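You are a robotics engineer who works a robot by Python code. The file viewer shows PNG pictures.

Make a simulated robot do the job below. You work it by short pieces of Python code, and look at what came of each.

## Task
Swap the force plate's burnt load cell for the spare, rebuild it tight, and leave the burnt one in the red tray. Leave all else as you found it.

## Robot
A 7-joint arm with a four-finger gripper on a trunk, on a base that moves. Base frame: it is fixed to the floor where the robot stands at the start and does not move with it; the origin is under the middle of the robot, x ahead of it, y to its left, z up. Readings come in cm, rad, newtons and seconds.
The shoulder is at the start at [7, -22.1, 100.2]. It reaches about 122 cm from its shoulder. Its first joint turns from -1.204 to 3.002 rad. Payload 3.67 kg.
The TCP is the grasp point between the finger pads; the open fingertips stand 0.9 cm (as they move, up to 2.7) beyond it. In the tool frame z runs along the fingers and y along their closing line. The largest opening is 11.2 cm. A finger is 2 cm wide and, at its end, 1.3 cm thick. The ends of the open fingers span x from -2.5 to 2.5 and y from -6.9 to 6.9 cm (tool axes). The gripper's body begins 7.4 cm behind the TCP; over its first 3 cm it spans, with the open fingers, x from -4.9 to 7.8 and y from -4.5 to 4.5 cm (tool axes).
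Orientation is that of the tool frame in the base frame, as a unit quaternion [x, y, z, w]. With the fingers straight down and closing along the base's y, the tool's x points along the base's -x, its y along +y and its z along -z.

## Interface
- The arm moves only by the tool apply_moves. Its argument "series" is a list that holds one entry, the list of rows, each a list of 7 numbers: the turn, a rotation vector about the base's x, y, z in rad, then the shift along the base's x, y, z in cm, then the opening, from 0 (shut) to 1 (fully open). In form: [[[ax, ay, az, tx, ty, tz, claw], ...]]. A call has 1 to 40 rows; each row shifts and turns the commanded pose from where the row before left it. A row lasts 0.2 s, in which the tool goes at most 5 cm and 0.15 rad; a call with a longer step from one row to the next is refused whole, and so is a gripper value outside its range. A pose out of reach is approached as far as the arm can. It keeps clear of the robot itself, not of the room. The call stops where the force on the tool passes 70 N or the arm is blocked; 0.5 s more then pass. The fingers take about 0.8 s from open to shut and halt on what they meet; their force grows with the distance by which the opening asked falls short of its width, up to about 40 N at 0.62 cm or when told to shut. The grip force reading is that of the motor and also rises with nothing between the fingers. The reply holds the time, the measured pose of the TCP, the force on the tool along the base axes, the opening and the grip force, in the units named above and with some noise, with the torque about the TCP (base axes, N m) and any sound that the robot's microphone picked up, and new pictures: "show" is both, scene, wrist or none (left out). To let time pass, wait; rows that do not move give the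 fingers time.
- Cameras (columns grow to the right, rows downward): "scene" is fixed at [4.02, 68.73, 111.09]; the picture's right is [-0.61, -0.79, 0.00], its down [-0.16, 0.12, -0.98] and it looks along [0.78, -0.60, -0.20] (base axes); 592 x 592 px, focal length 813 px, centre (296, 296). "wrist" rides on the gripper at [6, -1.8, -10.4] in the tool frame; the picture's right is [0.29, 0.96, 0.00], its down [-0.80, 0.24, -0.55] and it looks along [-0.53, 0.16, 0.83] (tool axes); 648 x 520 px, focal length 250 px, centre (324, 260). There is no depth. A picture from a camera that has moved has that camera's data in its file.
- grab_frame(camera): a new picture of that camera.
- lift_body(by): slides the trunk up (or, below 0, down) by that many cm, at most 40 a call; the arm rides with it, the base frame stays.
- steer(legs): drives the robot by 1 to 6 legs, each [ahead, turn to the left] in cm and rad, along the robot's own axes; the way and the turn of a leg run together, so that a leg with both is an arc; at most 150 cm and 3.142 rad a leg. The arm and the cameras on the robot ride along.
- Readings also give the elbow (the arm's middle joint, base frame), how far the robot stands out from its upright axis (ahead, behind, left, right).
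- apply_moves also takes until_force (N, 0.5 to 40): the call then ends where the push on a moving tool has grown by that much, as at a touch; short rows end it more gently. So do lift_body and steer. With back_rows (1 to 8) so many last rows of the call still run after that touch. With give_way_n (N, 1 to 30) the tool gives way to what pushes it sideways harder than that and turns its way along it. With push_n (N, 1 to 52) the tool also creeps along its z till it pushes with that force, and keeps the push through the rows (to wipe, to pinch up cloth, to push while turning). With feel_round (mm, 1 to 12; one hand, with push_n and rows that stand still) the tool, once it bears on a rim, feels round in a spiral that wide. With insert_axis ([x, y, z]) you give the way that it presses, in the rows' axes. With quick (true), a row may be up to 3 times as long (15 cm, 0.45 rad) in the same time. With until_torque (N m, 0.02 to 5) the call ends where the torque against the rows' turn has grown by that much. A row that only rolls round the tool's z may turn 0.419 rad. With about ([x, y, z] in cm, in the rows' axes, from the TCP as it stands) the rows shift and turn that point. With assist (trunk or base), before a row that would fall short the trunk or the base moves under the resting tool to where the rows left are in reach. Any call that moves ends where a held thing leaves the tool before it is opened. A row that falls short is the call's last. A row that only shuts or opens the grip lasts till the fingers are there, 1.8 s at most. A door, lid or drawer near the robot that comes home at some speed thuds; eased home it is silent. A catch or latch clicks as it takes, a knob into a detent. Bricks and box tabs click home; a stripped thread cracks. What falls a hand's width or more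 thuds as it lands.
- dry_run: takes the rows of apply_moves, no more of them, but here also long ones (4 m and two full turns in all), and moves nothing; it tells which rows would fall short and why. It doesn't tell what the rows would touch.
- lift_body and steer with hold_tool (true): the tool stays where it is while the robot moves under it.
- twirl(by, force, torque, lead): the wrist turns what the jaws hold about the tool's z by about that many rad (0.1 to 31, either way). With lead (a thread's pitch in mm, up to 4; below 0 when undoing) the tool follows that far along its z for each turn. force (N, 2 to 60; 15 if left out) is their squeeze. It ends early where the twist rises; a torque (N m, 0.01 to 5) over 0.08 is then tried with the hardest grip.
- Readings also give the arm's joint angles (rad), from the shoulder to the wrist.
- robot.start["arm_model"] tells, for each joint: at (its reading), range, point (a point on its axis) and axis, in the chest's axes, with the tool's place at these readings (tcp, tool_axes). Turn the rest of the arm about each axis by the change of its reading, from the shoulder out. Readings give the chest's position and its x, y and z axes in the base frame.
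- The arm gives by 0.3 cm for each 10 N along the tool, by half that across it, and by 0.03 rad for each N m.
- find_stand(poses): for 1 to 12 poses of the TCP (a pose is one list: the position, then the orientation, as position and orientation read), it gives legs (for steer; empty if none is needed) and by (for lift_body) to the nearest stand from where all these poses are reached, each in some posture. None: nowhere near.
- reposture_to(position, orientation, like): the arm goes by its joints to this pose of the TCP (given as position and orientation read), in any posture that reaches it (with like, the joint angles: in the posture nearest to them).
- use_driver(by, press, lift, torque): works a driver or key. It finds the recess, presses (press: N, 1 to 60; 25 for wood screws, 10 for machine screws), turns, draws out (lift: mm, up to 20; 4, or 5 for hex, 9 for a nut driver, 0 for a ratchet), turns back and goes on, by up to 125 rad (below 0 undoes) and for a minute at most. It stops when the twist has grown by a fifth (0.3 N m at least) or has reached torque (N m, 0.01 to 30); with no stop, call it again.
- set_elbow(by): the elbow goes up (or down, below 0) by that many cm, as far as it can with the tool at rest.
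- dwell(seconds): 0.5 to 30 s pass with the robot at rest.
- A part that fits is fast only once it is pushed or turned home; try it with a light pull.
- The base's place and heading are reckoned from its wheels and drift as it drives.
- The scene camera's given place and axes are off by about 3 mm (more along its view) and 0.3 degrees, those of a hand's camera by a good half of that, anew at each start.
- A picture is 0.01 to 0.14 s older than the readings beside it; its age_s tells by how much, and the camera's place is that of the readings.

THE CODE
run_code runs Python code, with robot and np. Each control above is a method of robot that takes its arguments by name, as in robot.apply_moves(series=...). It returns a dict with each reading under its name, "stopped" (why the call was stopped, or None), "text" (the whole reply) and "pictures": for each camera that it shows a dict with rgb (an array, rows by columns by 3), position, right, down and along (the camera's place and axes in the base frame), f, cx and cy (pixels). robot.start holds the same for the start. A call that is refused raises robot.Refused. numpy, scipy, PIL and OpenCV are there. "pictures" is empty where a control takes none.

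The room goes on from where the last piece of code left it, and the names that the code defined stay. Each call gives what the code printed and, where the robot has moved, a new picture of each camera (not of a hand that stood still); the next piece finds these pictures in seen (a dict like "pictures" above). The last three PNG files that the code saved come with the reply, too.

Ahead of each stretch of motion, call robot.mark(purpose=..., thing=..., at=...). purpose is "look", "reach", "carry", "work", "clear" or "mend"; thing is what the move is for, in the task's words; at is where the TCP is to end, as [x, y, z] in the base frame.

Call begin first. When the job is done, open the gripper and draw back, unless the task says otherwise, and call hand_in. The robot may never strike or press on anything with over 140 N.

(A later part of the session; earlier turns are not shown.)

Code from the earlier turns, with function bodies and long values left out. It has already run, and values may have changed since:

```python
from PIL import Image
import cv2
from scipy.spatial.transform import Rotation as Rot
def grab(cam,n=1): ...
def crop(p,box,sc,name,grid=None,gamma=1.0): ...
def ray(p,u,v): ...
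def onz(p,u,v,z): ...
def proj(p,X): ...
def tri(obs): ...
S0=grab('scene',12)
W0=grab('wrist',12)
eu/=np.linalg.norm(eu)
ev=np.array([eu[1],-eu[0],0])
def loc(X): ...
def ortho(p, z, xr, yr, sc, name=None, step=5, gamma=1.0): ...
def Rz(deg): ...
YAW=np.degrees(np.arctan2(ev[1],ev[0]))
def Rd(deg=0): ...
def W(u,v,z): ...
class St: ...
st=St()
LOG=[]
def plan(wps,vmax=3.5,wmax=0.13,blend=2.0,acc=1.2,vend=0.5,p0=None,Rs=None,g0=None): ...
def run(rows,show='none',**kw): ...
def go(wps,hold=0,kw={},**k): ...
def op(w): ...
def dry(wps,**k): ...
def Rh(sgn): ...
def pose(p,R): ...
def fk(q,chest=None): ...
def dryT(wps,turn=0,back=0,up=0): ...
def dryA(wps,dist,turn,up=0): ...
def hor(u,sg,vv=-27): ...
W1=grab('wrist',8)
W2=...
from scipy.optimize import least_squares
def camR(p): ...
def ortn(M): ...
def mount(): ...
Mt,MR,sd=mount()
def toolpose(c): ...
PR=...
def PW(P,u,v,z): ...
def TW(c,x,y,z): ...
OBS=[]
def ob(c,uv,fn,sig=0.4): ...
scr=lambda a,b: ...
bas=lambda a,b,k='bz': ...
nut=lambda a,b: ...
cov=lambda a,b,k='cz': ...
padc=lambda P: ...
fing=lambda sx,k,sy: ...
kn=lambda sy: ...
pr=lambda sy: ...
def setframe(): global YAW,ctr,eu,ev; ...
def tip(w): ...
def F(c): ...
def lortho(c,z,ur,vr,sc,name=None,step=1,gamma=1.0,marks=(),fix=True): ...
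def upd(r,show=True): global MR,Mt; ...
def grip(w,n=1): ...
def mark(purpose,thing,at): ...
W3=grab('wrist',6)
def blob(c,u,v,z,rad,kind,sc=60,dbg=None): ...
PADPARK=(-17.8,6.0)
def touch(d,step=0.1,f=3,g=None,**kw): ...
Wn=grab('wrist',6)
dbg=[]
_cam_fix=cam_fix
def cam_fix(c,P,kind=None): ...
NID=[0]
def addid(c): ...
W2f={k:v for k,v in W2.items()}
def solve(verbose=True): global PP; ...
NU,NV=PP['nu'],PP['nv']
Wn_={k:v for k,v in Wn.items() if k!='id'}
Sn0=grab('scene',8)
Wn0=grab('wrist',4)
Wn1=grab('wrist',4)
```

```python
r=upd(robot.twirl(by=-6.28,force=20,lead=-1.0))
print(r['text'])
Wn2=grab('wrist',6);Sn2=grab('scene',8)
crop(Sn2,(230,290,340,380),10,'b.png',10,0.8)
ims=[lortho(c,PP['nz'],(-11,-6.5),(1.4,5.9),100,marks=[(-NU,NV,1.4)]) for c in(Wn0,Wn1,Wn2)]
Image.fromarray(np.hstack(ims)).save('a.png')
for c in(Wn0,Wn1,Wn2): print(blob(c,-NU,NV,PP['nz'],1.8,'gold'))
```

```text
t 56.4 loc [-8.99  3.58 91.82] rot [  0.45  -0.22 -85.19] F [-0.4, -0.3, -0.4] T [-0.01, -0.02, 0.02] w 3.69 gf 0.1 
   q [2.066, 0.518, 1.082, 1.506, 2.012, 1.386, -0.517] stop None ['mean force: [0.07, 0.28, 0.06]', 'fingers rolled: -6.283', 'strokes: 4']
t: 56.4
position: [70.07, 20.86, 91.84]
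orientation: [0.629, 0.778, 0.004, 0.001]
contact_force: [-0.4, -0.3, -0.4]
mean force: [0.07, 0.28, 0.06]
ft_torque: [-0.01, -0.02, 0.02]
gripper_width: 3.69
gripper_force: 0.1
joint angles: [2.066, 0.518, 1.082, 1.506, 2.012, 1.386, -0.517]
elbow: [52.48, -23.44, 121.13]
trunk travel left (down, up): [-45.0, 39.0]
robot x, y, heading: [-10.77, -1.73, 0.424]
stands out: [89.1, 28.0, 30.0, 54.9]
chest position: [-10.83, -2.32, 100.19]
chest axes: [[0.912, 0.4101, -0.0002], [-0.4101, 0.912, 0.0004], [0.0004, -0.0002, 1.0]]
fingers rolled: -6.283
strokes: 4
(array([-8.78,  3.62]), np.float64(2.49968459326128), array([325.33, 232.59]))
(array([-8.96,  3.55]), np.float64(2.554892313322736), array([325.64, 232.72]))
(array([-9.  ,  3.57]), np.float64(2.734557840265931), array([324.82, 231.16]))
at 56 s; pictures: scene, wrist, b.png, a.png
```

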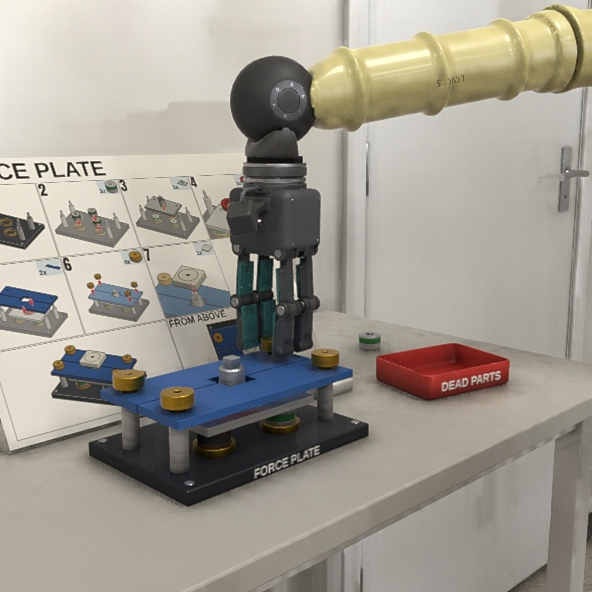

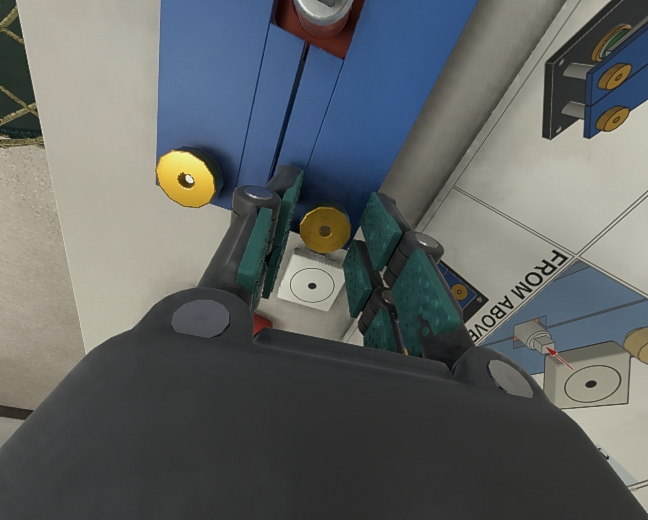

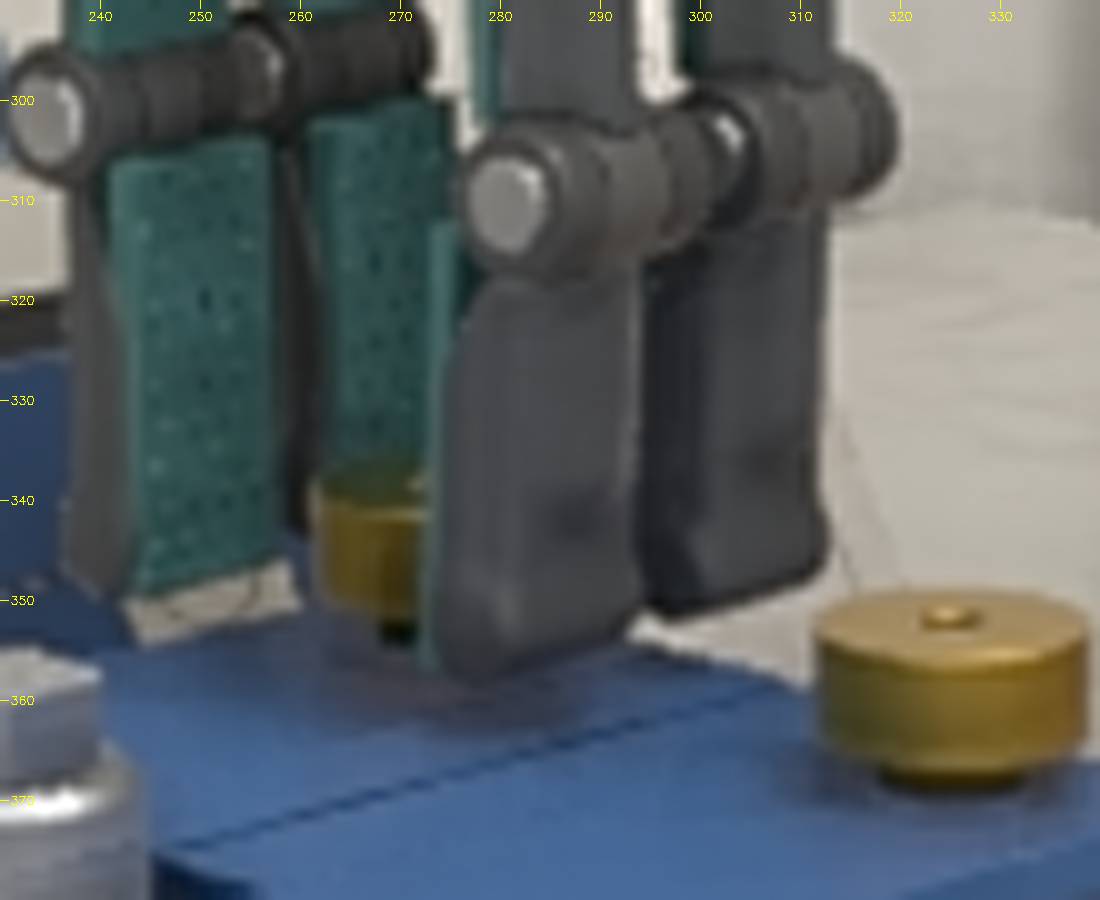

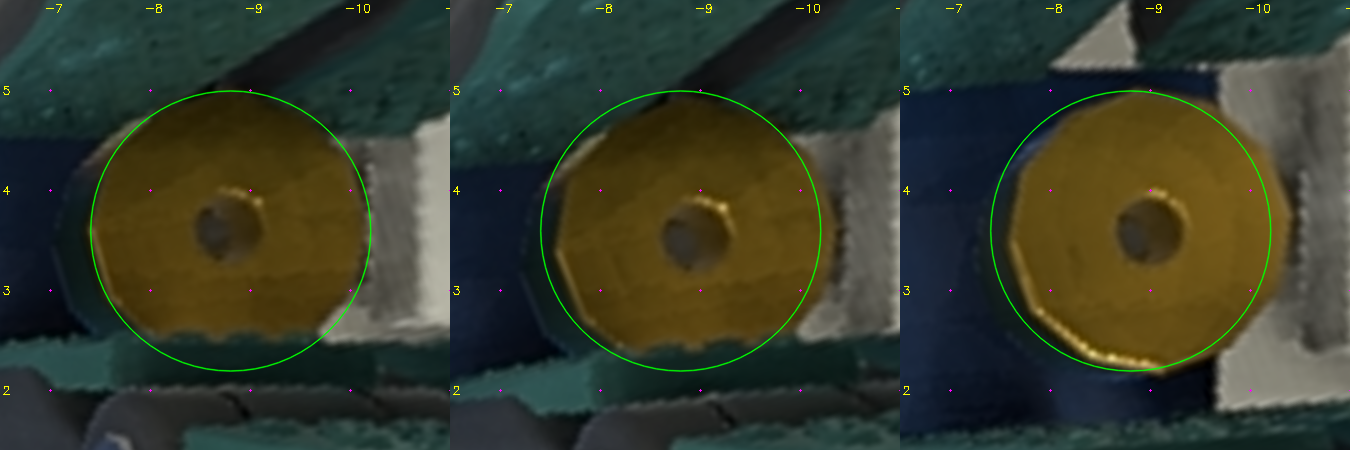

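```python
import time
a=crop(S0,(255,328,295,362),16,None,5,0.7);b=crop(Sn2,(255,328,295,362),16,None,5,0.7)
Image.fromarray(np.hstack([a,b])).save('a.png')
t0=time.time()
r=upd(robot.twirl(by=-25,force=20,lead=-1.0))
print(time.time()-t0)
Wn3=grab('wrist',6);Sn3=grab('scene',8)
crop(Sn3,(230,290,340,380),10,'b.png',10,0.8)
```

```text
t 110.1 loc [-8.81  3.6  92.61] rot [ 0.48  0.18 35.23] F [-0.1, 0.4, 0.2] T [0.03, 0.04, 0.02] w 2.4 gf 39.6 
   q [1.943, 0.562, 1.292, 1.492, 1.897, 1.52, -2.58] stop it has come off its thread and is still held ['fingers rolled: -14.661', 'strokes: 6', 'stopped: it has come off its thread and is still held']
41.63277554512024
at 110 s; pictures: scene, wrist, a.png, b.png
```

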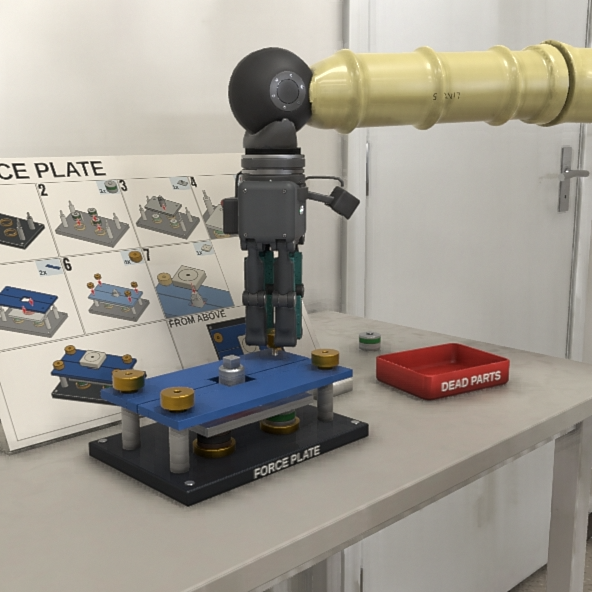

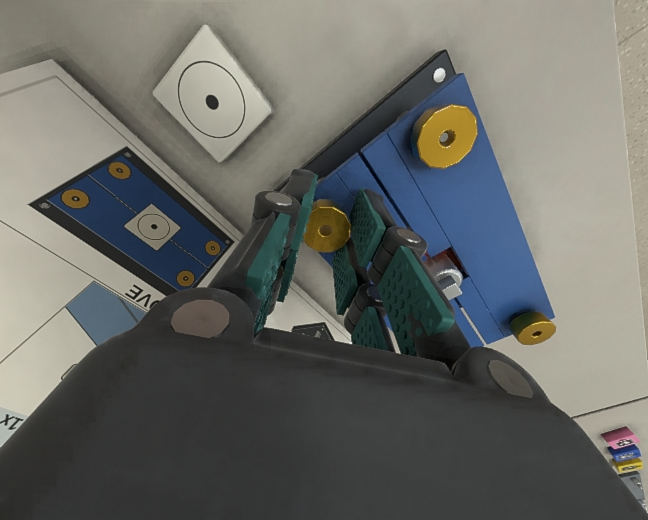

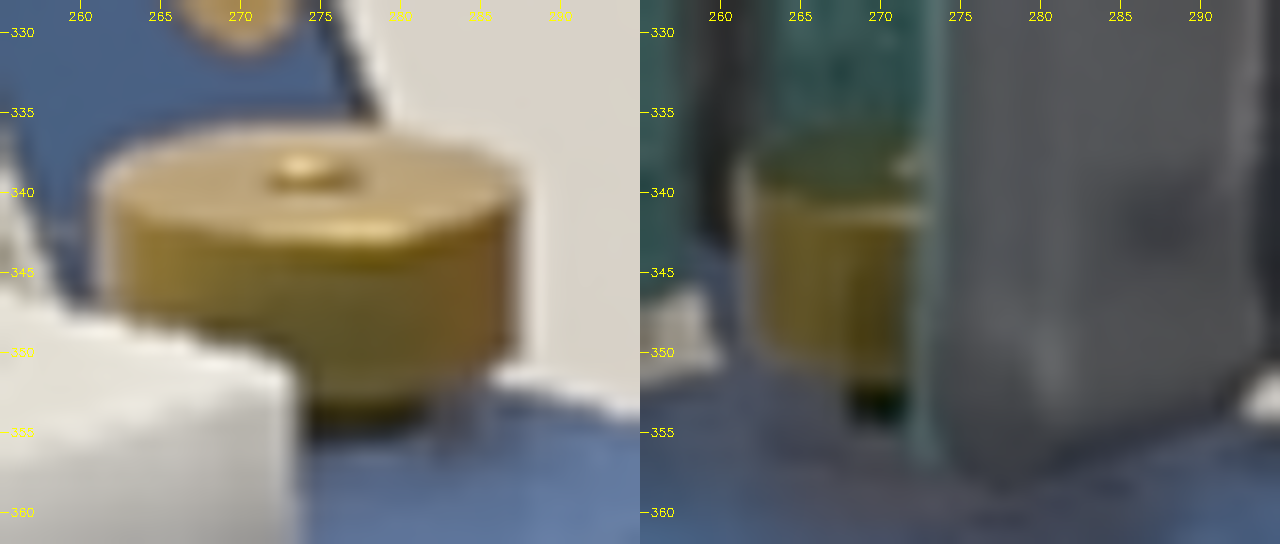

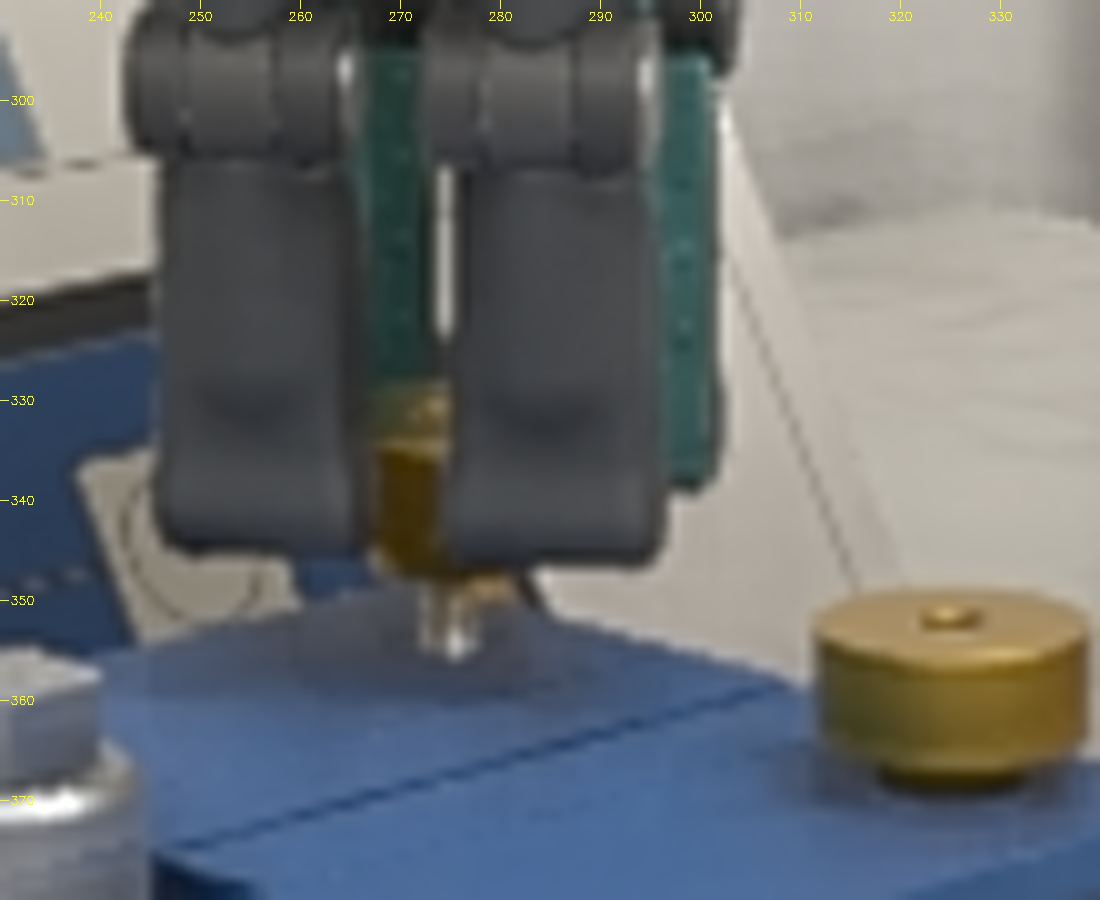

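```python
st.var=np.full(3,0.05**2); st.rvar=np.radians(0.25)**2
def meas(r):
    c=robot.grab_frame(camera='wrist')['pictures']['wrist']
    p,R=toolpose(c); pm,Rm=np.array(r['position'],float),Rot.from_quat(r['orientation'])
    return (p+pm)/2,Rot.concatenate([R,Rm]).mean()
def report(r,pm,Rm):
    st.last=r; st.pm=pm; st.Rm=Rm; LOG.append({k:v for k,v in r.items() if k!='pictures'})
    extra=[l for l in r['text'].split('\n') if l.split(':')[0] not in('t','position','orientation','contact_force','ft_torque','gripper_width','gripper_force','joint angles','elbow','trunk travel left (down, up)','robot x, y, heading','stands out','chest position','chest axes','stopped') and not l.startswith(('joints allow','stopped in'))]
    f=lambda R:np.degrees((Rz(-YAW)*R*Rd().inv()*Rz(YAW)).as_rotvec())
    print('t',r['t'],'est',loc(st.p),f(st.R),'meas',loc(pm),f(Rm),'\n    F',r['contact_force'],'T',r['ft_torque'],'w',r['gripper_width'],'gf',r['gripper_force'],'q7',r['joint angles'][6],'stop',(r['stopped'] or '')[:90],extra)
def fuse(r,pp,Rp,qv,qr,reset_dir=None):
    pm,Rm=meas(r); Fm=np.linalg.norm(r['contact_force'])
    st.var=st.var+qv; st.rvar+=qr
    if reset_dir is not None:
        d=reset_dir/np.linalg.norm(reset_dir); pp=pp+d*((pm-pp)@d); st.var=st.var+(d*0.06)**2
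    mv=0.06**2+(0.03*max(Fm-2,0))**2*4
    if np.linalg.norm(pm-pp)>0.35 and Fm<4: print('  (pose off the prediction by',pm-pp,')'); st.var=st.var+0.3**2
    K=st.var/(st.var+mv); st.p=pp+K*(pm-pp); st.var=(1-K)*st.var
    e=(Rm*Rp.inv()).as_rotvec()
    if np.linalg.norm(e)>0.025 and Fm<4: print('  (turn off the prediction by',e,')'); st.rvar+=0.05**2
    Kr=st.rvar/(st.rvar+np.radians(0.22)**2+(0.003*max(Fm-2,0))**2); st.R=Rot.from_rotvec(Kr*e)*Rp; st.rvar*=(1-Kr)
    report(r,pm,Rm); return r
def run(rows,show='none',**kw):
    r=None
    for i in range(0,len(rows),40):
        rr=rows[i:i+40]; r=robot.apply_moves(series=[rr],show=show,**kw); st.g=rr[-1][6]
        A=np.array(rr); pp=st.p+A[:,3:6].sum(0); Rp=st.R
        for a in A: Rp=Rot.from_rotvec(a[:3])*Rp
        dist=np.linalg.norm(A[:,3:6],axis=1).sum(); ang=np.linalg.norm(A[:,:3],axis=1).sum()
        qv=0.008**2+(0.001*dist)**2+(0.015*ang)**2; qr=(0.0003)**2+(0.001*ang)**2
        special=any(k in kw for k in('push_n','give_way_n','feel_round','about'))
        d=None
        if special: qv=qv+0.3**2; qr+=0.01**2
        elif r['stopped']:
            d=A[:,3:6].sum(0)
            if np.linalg.norm(d)<1e-6: d=None
            if ang>0.02: qr+=1.0; 
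            if np.abs(np.cross(A[:,3:6],A[:,3:6].sum(0))).max()>1e-3: qv=qv+9
        fuse(r,pp,Rp,qv,qr,d)
        if r['stopped']: break
    return r
def twirl(**k):
    r=robot.twirl(**k); pm,Rm=meas(r)
    yaw=(Rm*st.R.inv()).as_rotvec()[2]
    st.g=0.0 if r['gripper_force']>5 else op(r['gripper_width'])
    return fuse(r,st.p.copy(),Rot.from_rotvec([0,0,yaw])*st.R,0.04**2,0.003**2,np.array([0,0,1.0]))
st.g=0.0; st.p=W(-8.85,3.58,92.6); st.R=Rot.from_rotvec([0,0,(st.R*Rd().inv()).as_rotvec()[2]])*Rd()
NPARK={(-1,1):(-17,-2.5),(-1,-1):(-17,-9.5),(1,1):(16.5,-2.5),(1,-1):(16.5,-9.5)}
NSET={}
k=(-1,1)
mark('carry','rear right thumb nut',W(*NPARK[k],85.2))
go([(st.p+[0,0,3.0],None,None),(W(*NPARK[k],95),Rd(0),None),(W(*NPARK[k],85.9),None,None)],blend=2.5)
r=touch([0,0,-1.4],0.12,2.5)
Sq=grab('scene',8);Wq=grab('wrist',4)
crop(Sq,(240,320,400,430),9,'b.png',10,0.8)
```

```text
t 112.8 est [-17.07  -2.53  85.86] [0.36 0.04 0.09] meas [-17.15  -2.56  85.81] [0.63 0.07 0.17] 
    F [0.3, -0.1, -0.9] T [-0.02, 0.01, 0.0] w 2.4 gf 39.7 q7 -1.894 stop  []
t 114.9 est [-17.01  -2.52  85.21] [0.46 0.07 0.12] meas [-16.88  -2.5   85.21] [0.63 0.11 0.15] 
    F [-0.3, 1.6, 0.1] T [-0.02, -0.03, 0.0] w 2.4 gf 39.6 q7 -1.892 stop stopped in row 8: the force on the tool changed by as much as was asked; the commanded pos []
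at 115 s; pictures: scene, wrist, b.png
```

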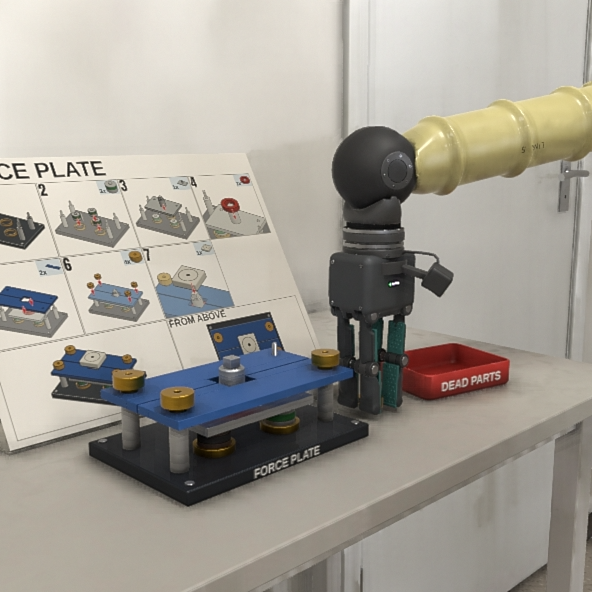

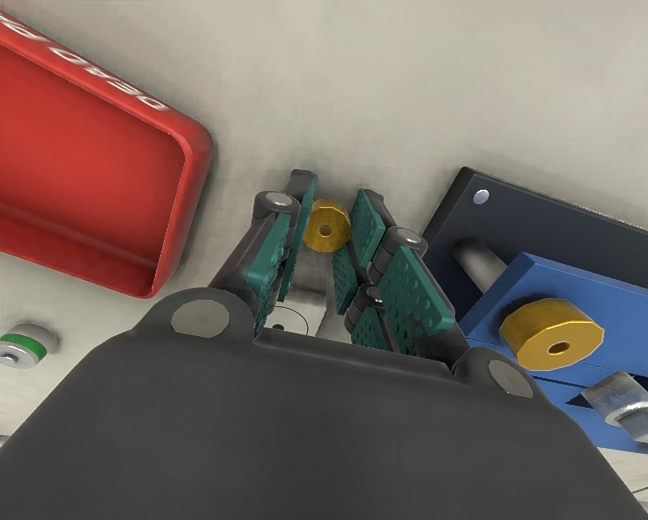

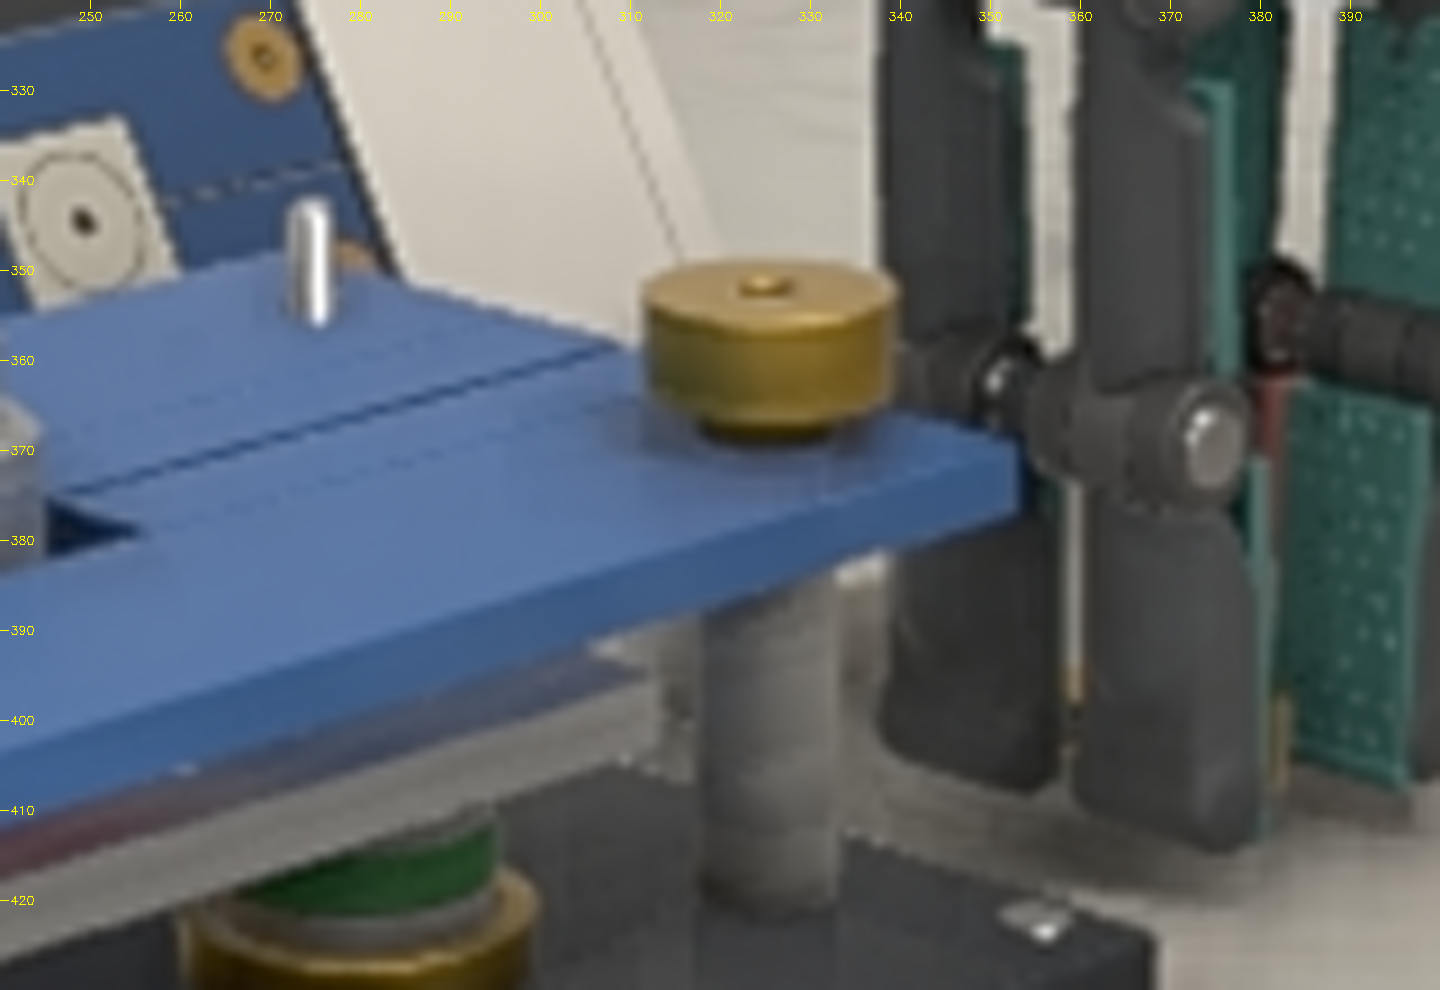

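```python
NZG=91.62
def nut_off(z,u,v,rad=1.8):
    c=grab('wrist',4); q,d,uv=blob(c,u,v,z,rad,'gold'); pl=loc(toolpose(c)[0]); print('  nut minus tool',q-pl[:2],'dia',round(d,2)); return q-pl[:2],c
def release_nut(k):
    NSET[k]=(st.p.copy(),st.R); mark('clear','thumb nut',st.p+[0,0,3]); grip(3.8)
NAME={(-1,1):'rear right',(-1,-1):'front right',(1,1):'rear left',(1,-1):'front left'}
def reach_nut(k,yaw=-90):
    u,v=k[0]*NU,k[1]*NV; l=loc(st.p)
    mark('reach',NAME[k]+' thumb nut',W(u,v,NZG))
    top=95.5 if abs(l[0]-u)<12 else 96.5
    go([(W(l[0],l[1],87.5),None,None),(W(l[0],l[1],top),Rd(yaw*0.3),None),(W(u,v,top),Rd(yaw*0.9),op(4.0)),(W(u,v,93.5),Rd(yaw),None),(W(u,v,NZG),None,op(3.7))],blend=2.5,wmax=0.145,vend=0.35)
    return nut_off(PP['nz'],u,v)
release_nut((-1,1))
d,c=reach_nut((-1,-1))
```

```text
t 115.4 est [-16.98  -2.51  85.2 ] [0.51 0.08 0.13] meas [-16.91  -2.47  85.17] [0.64 0.12 0.15] 
    F [-0.5, 0.1, -0.5] T [-0.03, -0.02, 0.02] w 3.76 gf 0.1 q7 -1.892 stop  ['mean force: [-0.16, -0.07, 0.03]']
t 119.3 est [-8.83 -3.61 91.68] [ -0.03   0.07 -89.97] meas [-8.87 -3.65 91.77] [ -0.09   0.22 -89.92] 
    F [-0.1, 0.3, 0.9] T [-0.03, -0.01, -0.02] w 3.7 gf 0.1 q7 -0.312 stop  []
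  nut minus tool [0.03 0.01] dia 2.7
at 119 s; pictures: scene, wrist
```

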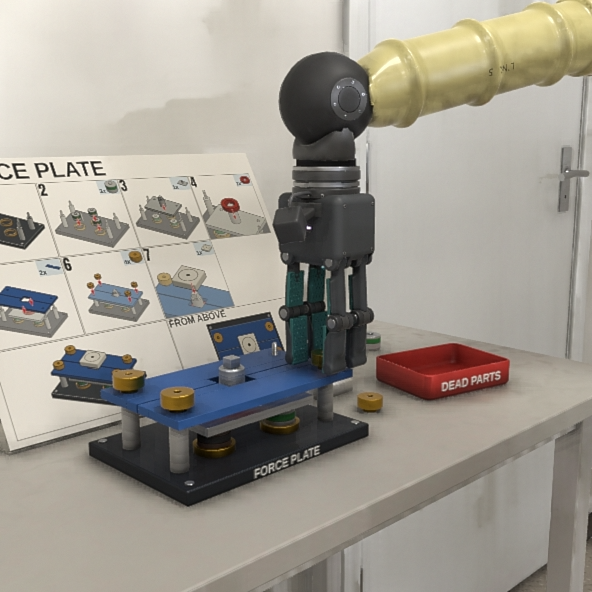

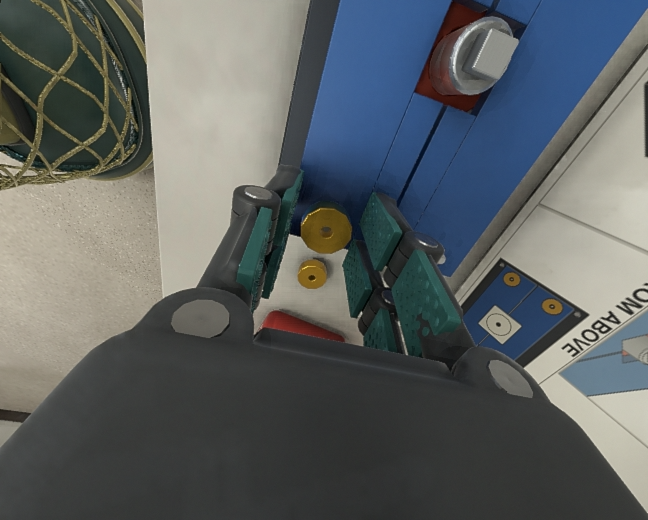

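```python
mark('work','undo front right thumb nut',st.p+[0,0,0.9])
r=twirl(by=-28,force=20,lead=-1.0)
```

```text
t 186.9 est [-8.84 -3.62 92.02] [ 0.03  0.07 49.54] meas [-8.85 -3.62 92.02] [ 0.14  0.15 49.54] 
    F [-1.2, 0.5, 0.3] T [0.0, 0.0, -0.01] w 3.58 gf 0.1 q7 -2.688 stop  ['mean force: [-0.26, 0.17, -0.03]', 'fingers rolled: -18.151', 'strokes: 7']
at 187 s; pictures: scene, wrist
```

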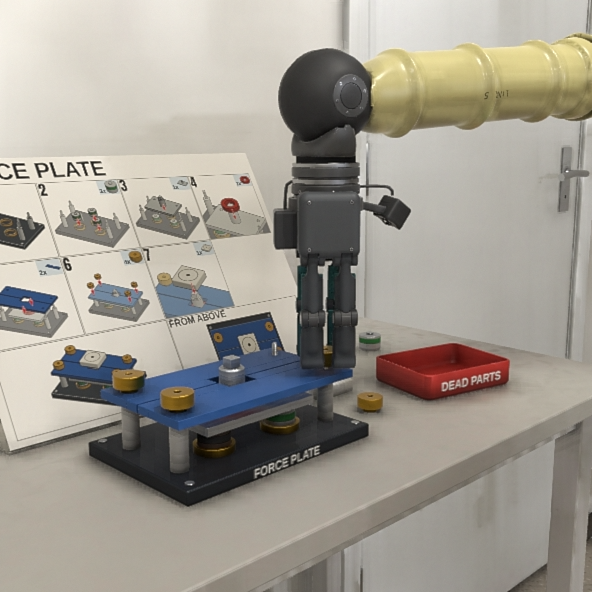

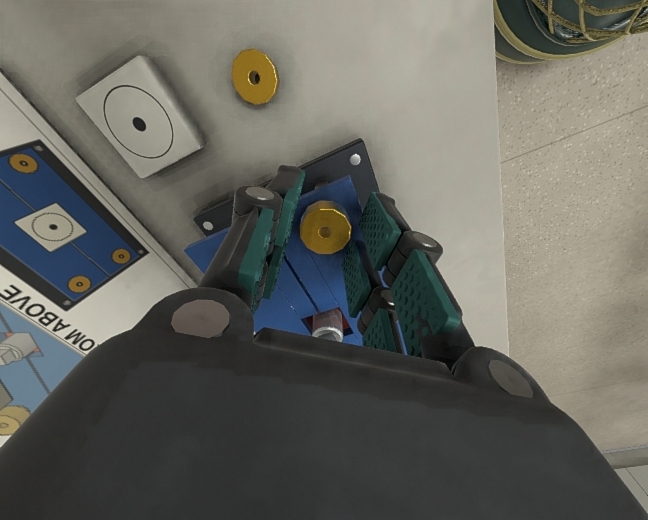

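```python
def park_nut(k):
    l=loc(st.p)
    mark('carry',NAME[k]+' thumb nut',W(*NPARK[k],85.2))
    go([(st.p+[0,0,2.8],None,None),(W(*NPARK[k],94.6),Rd(0),None),(W(*NPARK[k],85.8),None,None)],blend=2.5)
    return touch([0,0,-1.4],0.12,2.5)
def isoff(r): return bool(r['stopped']) and 'come off' in r['stopped']
r=twirl(by=-12,force=20,lead=-1.0)
if isoff(r): park_nut((-1,-1))
```

```text
t 201.8 est [-8.77 -3.64 92.51] [-0.01  0.08 49.54] meas [-8.69 -3.67 92.51] [-0.05  0.1  49.54] 
    F [0.5, -1.2, -1.8] T [-0.02, -0.04, 0.0] w 2.36 gf 39.9 q7 -2.688 stop it has come off its thread and is still held ['fingers rolled: -3.142', 'strokes: 2']
t 204.7 est [-16.97  -9.51  85.82] [-0.02 -0.05  0.06] meas [-16.93  -9.52  85.84] [-0.06 -0.13  0.17] 
    F [0.1, 0.7, 0.1] T [-0.03, -0.03, 0.0] w 2.36 gf 40.0 q7 -1.766 stop  []
t 206.9 est [-16.99  -9.54  85.  ] [-0.02 -0.05  0.09] meas [-17.03  -9.62  85.  ] [-0.02 -0.07  0.17] 
    F [-1.0, -0.6, -0.2] T [-0.04, 0.03, 0.0] w 2.36 gf 39.6 q7 -1.761 stop stopped in row 8: the force on the tool changed by as much as was asked; the commanded pos []
at 207 s; pictures: scene, wrist
```

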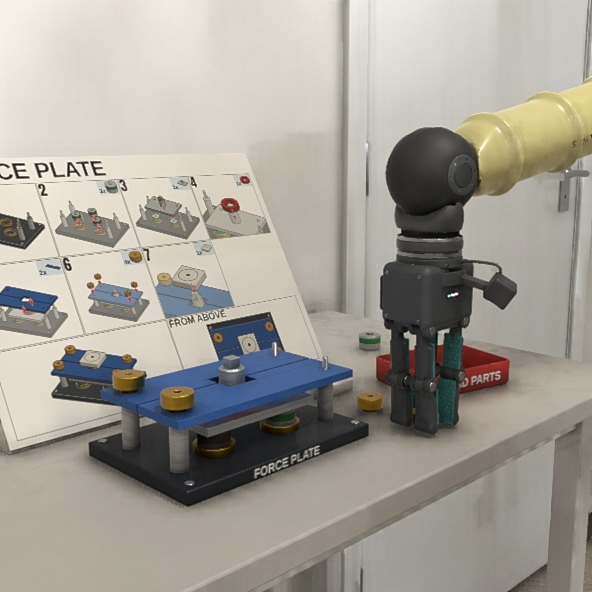

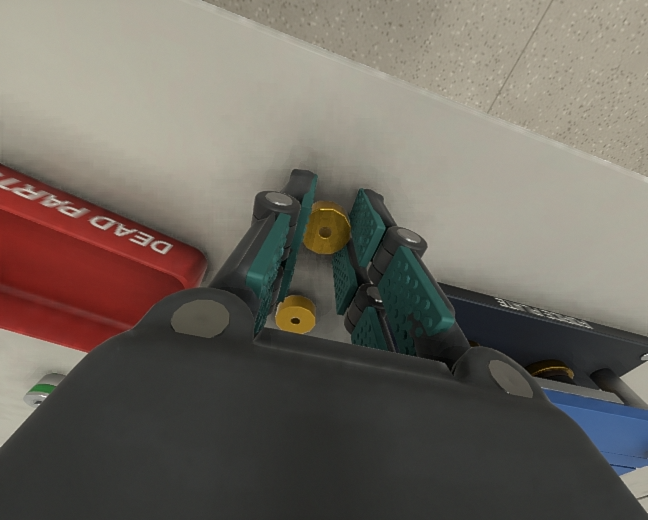

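```python
Wedge1=grab('wrist',6)
release_nut((-1,-1))
d,c=reach_nut((1,1))
def undo(k):
    mark('work','undo '+NAME[k]+' thumb nut',st.p+[0,0,0.9])
    for i in range(3):
        r=twirl(by=-28,force=20,lead=-1.0)
        if r['stopped']: break
    return r
if np.linalg.norm(d)<0.12:
    r=undo((1,1))
```

```text
t 207.4 est [-17.01  -9.55  84.99] [-0.01 -0.04  0.11] meas [-17.06  -9.58  84.96] [ 0.05 -0.    0.17] 
    F [0.2, -0.3, -0.6] T [0.0, 0.0, 0.0] w 3.79 gf 0.2 q7 -1.761 stop  ['mean force: [0.06, -0.05, 0.6]']
t 211.3 est [ 8.8   3.59 91.63] [  0.05   0.01 -89.91] meas [ 8.79  3.58 91.63] [  0.18   0.04 -89.67] 
    F [0.2, -0.2, -0.6] T [-0.03, 0.02, -0.01] w 3.79 gf 0.1 q7 -0.445 stop  []
  nut minus tool [ 0.07 -0.04] dia 2.76
t 280.2 est [ 8.83  3.59 91.91] [ 0.08  0.13 39.6 ] meas [ 8.87  3.59 91.91] [ 0.17  0.22 39.6 ] 
    F [-0.3, 0.7, 0.2] T [0.01, 0.0, 0.0] w 3.58 gf 0.0 q7 -2.611 stop  ['mean force: [-0.13, 0.14, 0.24]', 'fingers rolled: -17.977', 'strokes: 7']
t 295.2 est [ 8.82  3.62 92.48] [ 0.25  0.14 39.49] meas [ 8.81  3.64 92.48] [ 0.41  0.15 39.49] 
    F [0.0, -0.1, -0.4] T [0.02, 0.04, 0.03] w 2.38 gf 39.4 q7 -2.613 stop it has come off its thread and is still held ['fingers rolled: -3.142', 'strokes: 2']
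at 295 s; pictures: scene, wrist
```

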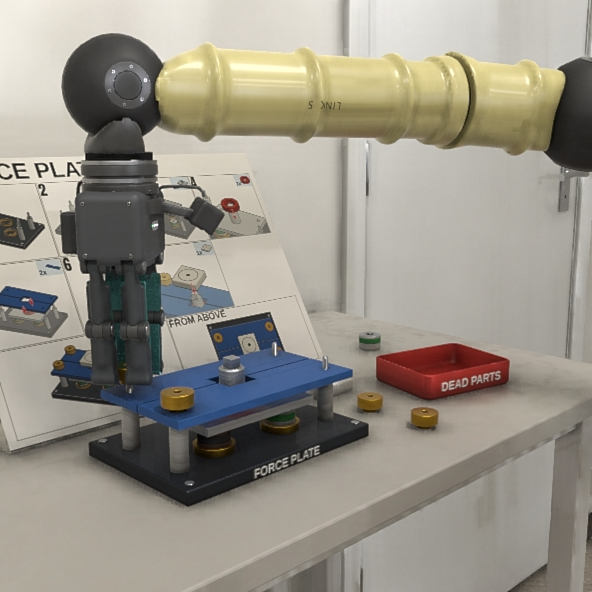

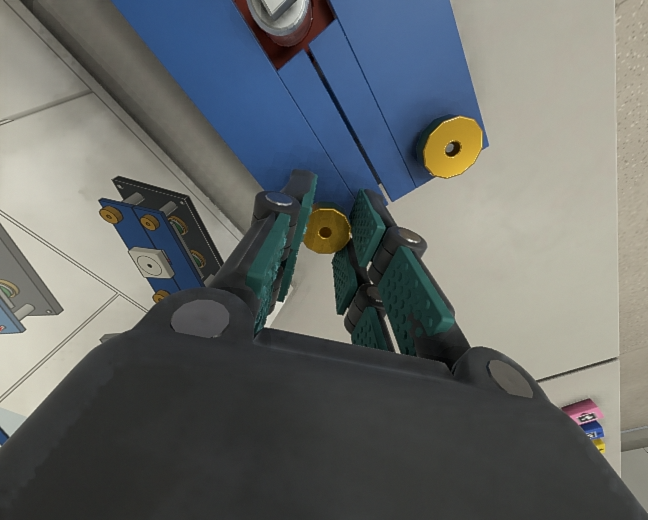

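```python
r=park_nut((1,1))
Wl1=grab('wrist',6)
if r['stopped']:
    release_nut((1,1))
    d,c=reach_nut((1,-1))
    if np.linalg.norm(d)<0.13:
        r=undo((1,-1))
Image.fromarray(np.clip(Wl1['rgb'],0,255).astype(np.uint8)).save('a.png')
```

```text
t 297.9 est [16.5  -2.49 85.75] [-0.03 -0.05  0.06] meas [16.5  -2.47 85.7 ] [-0.09 -0.15  0.16] 
    F [-0.3, -0.5, -1.4] T [-0.03, 0.0, -0.02] w 2.38 gf 39.4 q7 -1.801 stop  []
t 300.2 est [16.49 -2.47 85.11] [-0.03 -0.07  0.09] meas [16.45 -2.43 85.11] [-0.04 -0.12  0.18] 
    F [-0.3, 1.1, 0.5] T [0.01, 0.01, 0.05] w 2.38 gf 40.1 q7 -1.801 stop stopped in row 9: the force on the tool changed by as much as was asked; the commanded pos []
t 300.7 est [16.47 -2.46 85.1 ] [-0.04 -0.08  0.11] meas [16.44 -2.41 85.08] [-0.04 -0.11  0.18] 
    F [-0.6, 0.5, 0.3] T [-0.01, -0.03, -0.02] w 3.76 gf 0.0 q7 -1.801 stop  ['mean force: [-0.06, 0.04, 0.18]']
t 304.2 est [ 8.77 -3.57 91.55] [  0.1    0.01 -90.  ] meas [ 8.71 -3.52 91.45] [  0.36   0.04 -90.02] 
    F [-0.2, -0.4, -0.8] T [-0.01, 0.0, 0.01] w 3.76 gf 0.0 q7 -0.239 stop  []
  nut minus tool [ 0.2  -0.13] dia 2.74
at 304 s; pictures: scene, wrist, a.png
```

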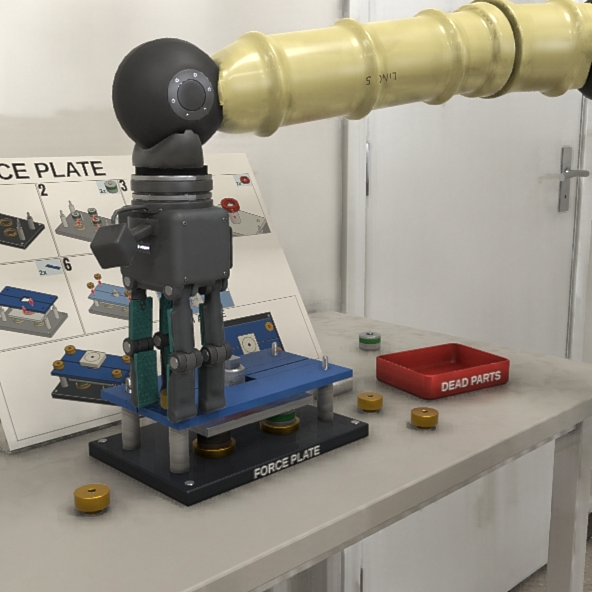

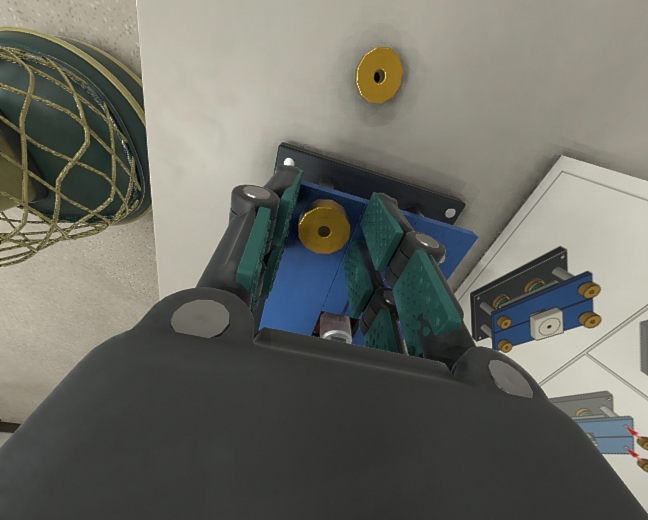

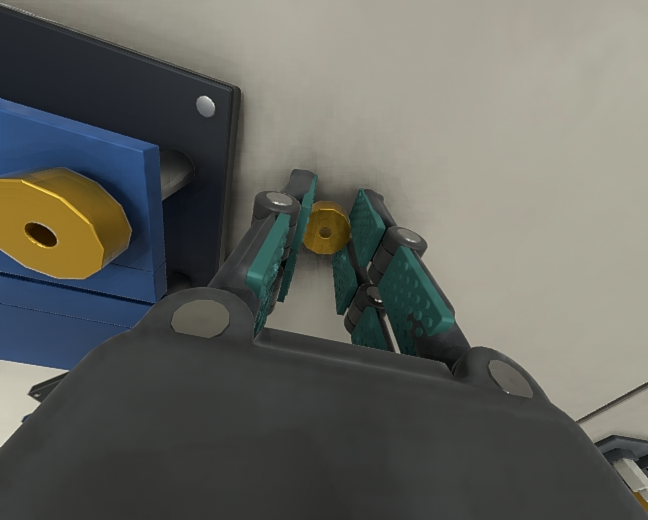

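```python
def at_pose(c,p=None,R=None):
    """the picture with its camera put where the filtered tool pose says"""
    p=st.p if p is None else p; R=st.R if R is None else R
    q={k:v for k,v in c.items() if k!='id'}; q['position']=p+R.apply(Mt); q['right'],q['down'],q['along']=(R*MR).as_matrix().T; return q
l=loc(st.p); c2=at_pose(c); dbg=[]
print(blob(c2,NU,-NV,PP['nz'],1.8,'gold',dbg=dbg),l)
Image.fromarray(np.hstack([lortho(c2,PP['nz'],(NU-2,NU+2),(-NV-2,-NV+2),150,marks=[(l[0],l[1],1.4),(l[0],l[1],.33)]),cv2.resize(dbg[0],(600,600))])).save('a.png')
```

```text
(array([ 8.93, -3.7 ]), np.float64(2.7614568329071663), array([324.  , 230.14])) [ 8.77 -3.57 91.55]
at 304 s; pictures: a.png
```

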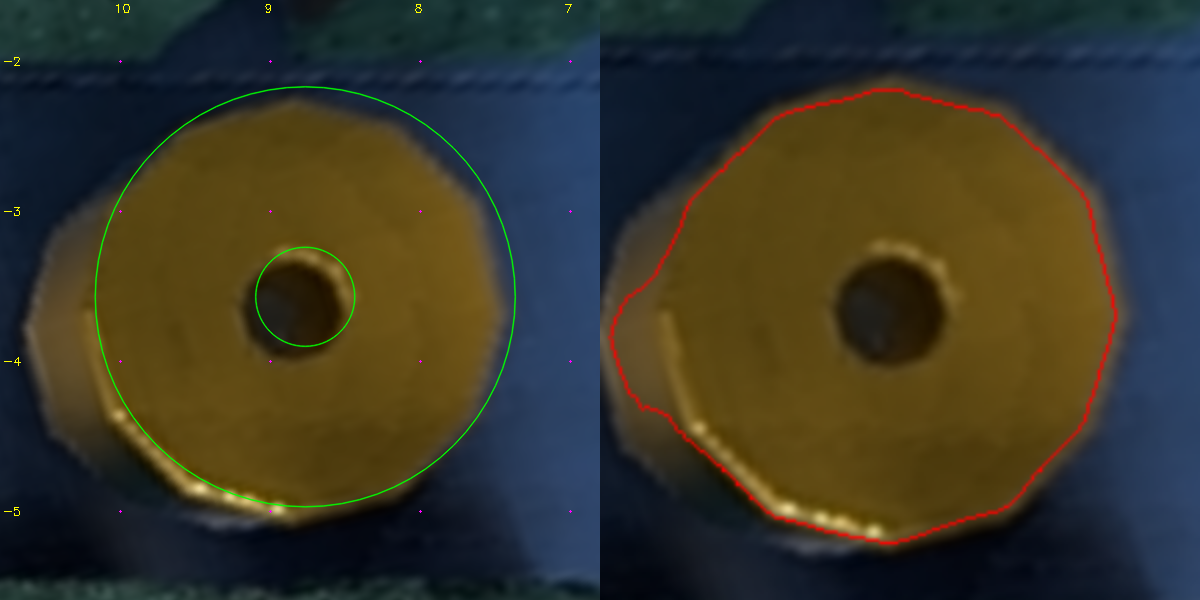

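```python
run([[0,0,0,*map(float,0.06*eu-0.08*ev+np.array([0,0,0.04])),op(3.2)]])
r=undo((1,-1))
if isoff(r):
    r=park_nut((1,-1))
    Wedge2=grab('wrist',6)
    a=lortho(Wedge1,82,(-28,2),(-21,-11),45,step=1);b=lortho(Wedge2,82,(2,32),(-21,-11),45,step=1)
    Image.fromarray(np.vstack([a,b])).save('a.png')
```

```text
t 305.0 est [ 8.84 -3.66 91.57] [  0.15   0.   -90.  ] meas [ 8.85 -3.67 91.51] [  0.32  -0.02 -89.98] 
    F [0.8, 1.2, 0.3] T [-0.03, -0.02, 0.02] w 3.15 gf 0.0 q7 -0.236 stop  []
t 373.9 est [ 8.82 -3.65 91.77] [-0.13  0.15 49.75] meas [ 8.8  -3.64 91.77] [-0.34  0.18 49.75] 
    F [0.5, -0.5, -0.7] T [-0.01, 0.03, -0.01] w 3.51 gf 0.0 q7 -2.628 stop  ['mean force: [-0.31, -0.05, -0.22]', 'fingers rolled: -18.151', 'strokes: 7']
t 400.6 est [ 8.82 -3.56 92.31] [-0.12  0.06 49.58] meas [ 8.81 -3.45 92.31] [-0.1  -0.03 49.58] 
    F [-0.2, 1.0, -0.6] T [0.07, 0.04, 0.01] w 2.37 gf 40.4 q7 -2.628 stop it has come off its thread and is still held ['fingers rolled: -6.283', 'strokes: 3']
t 403.7 est [16.48 -9.52 85.86] [-0.01 -0.03  0.15] meas [16.45 -9.55 85.93] [-0.03 -0.08  0.41] 
    F [0.6, 1.3, -0.3] T [0.01, 0.03, 0.0] w 2.37 gf 39.9 q7 -1.66 stop  []
t 406.3 est [16.48 -9.53 84.92] [-0.03 -0.06  0.24] meas [16.48 -9.56 84.92] [-0.08 -0.15  0.5 ] 
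    F [0.3, 0.5, 1.9] T [0.02, 0.01, 0.02] w 2.37 gf 39.7 q7 -1.66 stop stopped in row 10: the force on the tool changed by as much as was asked; the commanded po []
at 406 s; pictures: scene, wrist, a.png
```

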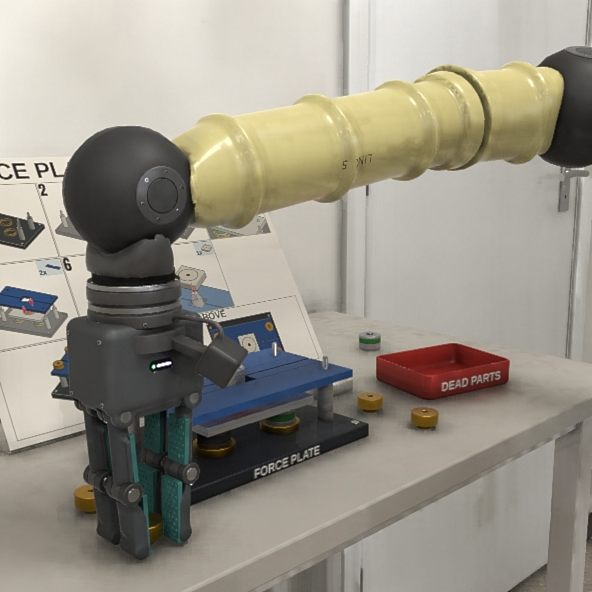

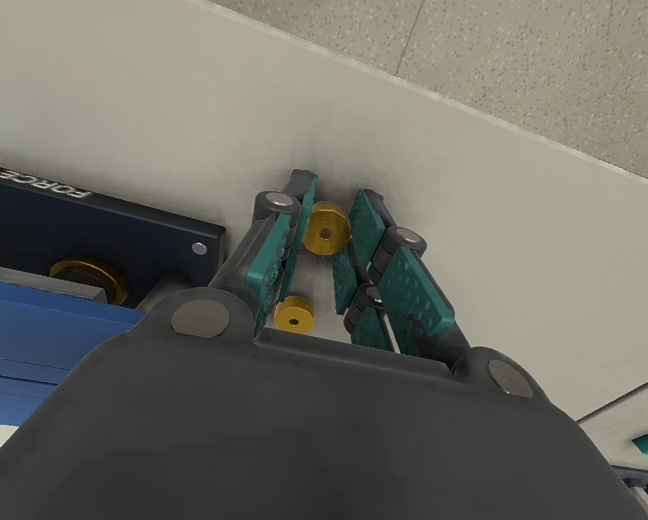

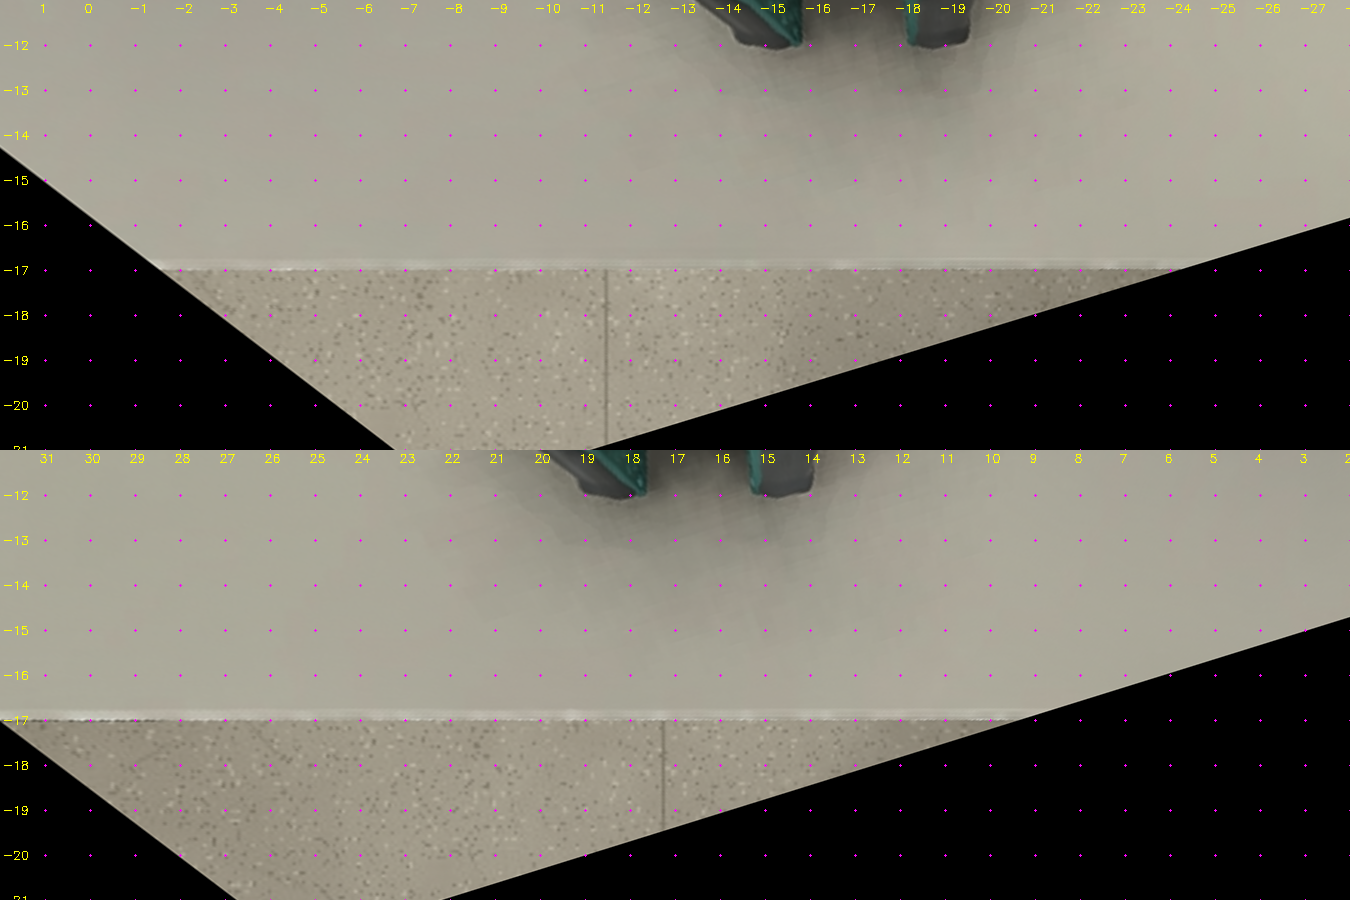

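```python
Sf=F(S0)
for z in (86.2,86.3,86.4,86.5): print(z,[loc(onz(Sf,*uv,z)) for uv in[(207.5,428),(313,395.5)]])
for z in (85.5,85.6,85.7): print(z,[loc(onz(Sf,*uv,z)) for uv in[(207.5,437),(313,403.5)]])
print('seats',[loc(onz(Sf,*uv,83.2)) for uv in[(214.5,451),(279.7,428)]])
ZC=(PP['cz']+PP['cz0'])/2;print(ZC)
l=loc(st.p)
wps=[(W(l[0],l[1],89),None,None),(W(13,-12,93),Rot.from_rotvec(0.2*(Rh(1)*st.R.inv()).as_rotvec())*st.R,None),(W(0,-13,90.5),Rh(1),op(2.4)),(W(0,-11,ZC),None,None)]
rows=plan(wps,wmax=0.145,blend=2.5,g0=op(3.8));print(len(rows))
print(robot.dry_run(series=[rows])['text'])
dry([(w[0],w[1] if w[1] is not None else (st.R if i==0 else Rh(1))) for i,w in enumerate(wps)]+[(W(0,-7.2,ZC),Rh(1)),(W(0,-7.2,ZC+3),Rh(1)),(W(0,-20,ZC+2),Rh(1)),(W(0,-20,82.35),Rh(1)),(W(0,-23,82.35),Rh(1)),(W(0,-23,88),Rh(1)),(W(-4,-5,98),Rd(-90)),(W(-4,3,91),Rd(-90))]);
```

```text
86.2 [array([ 5.85, -3.67, 86.2 ]), array([-6.87, -3.87, 86.2 ])]
86.3 [array([ 6.01, -3.89, 86.3 ]), array([-6.66, -4.08, 86.3 ])]
86.4 [array([ 6.18, -4.1 , 86.4 ]), array([-6.44, -4.29, 86.4 ])]
86.5 [array([ 6.35, -4.31, 86.5 ]), array([-6.22, -4.5 , 86.5 ])]
85.5 [array([ 6.04, -3.89, 85.5 ]), array([-6.65, -4.09, 85.5 ])]
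85.6 [array([ 6.2, -4.1, 85.6]), array([-6.44, -4.29, 85.6 ])]
85.7 [array([ 6.36, -4.3 , 85.7 ]), array([-6.23, -4.5 , 85.7 ])]
seats [array([ 4.04, -2.28, 83.2 ]), array([-4.05, -2.17, 83.2 ])]
88.11720530150458
20
every row is in reach
every row is in reach
at 406 s; pictures: scene, wrist
```

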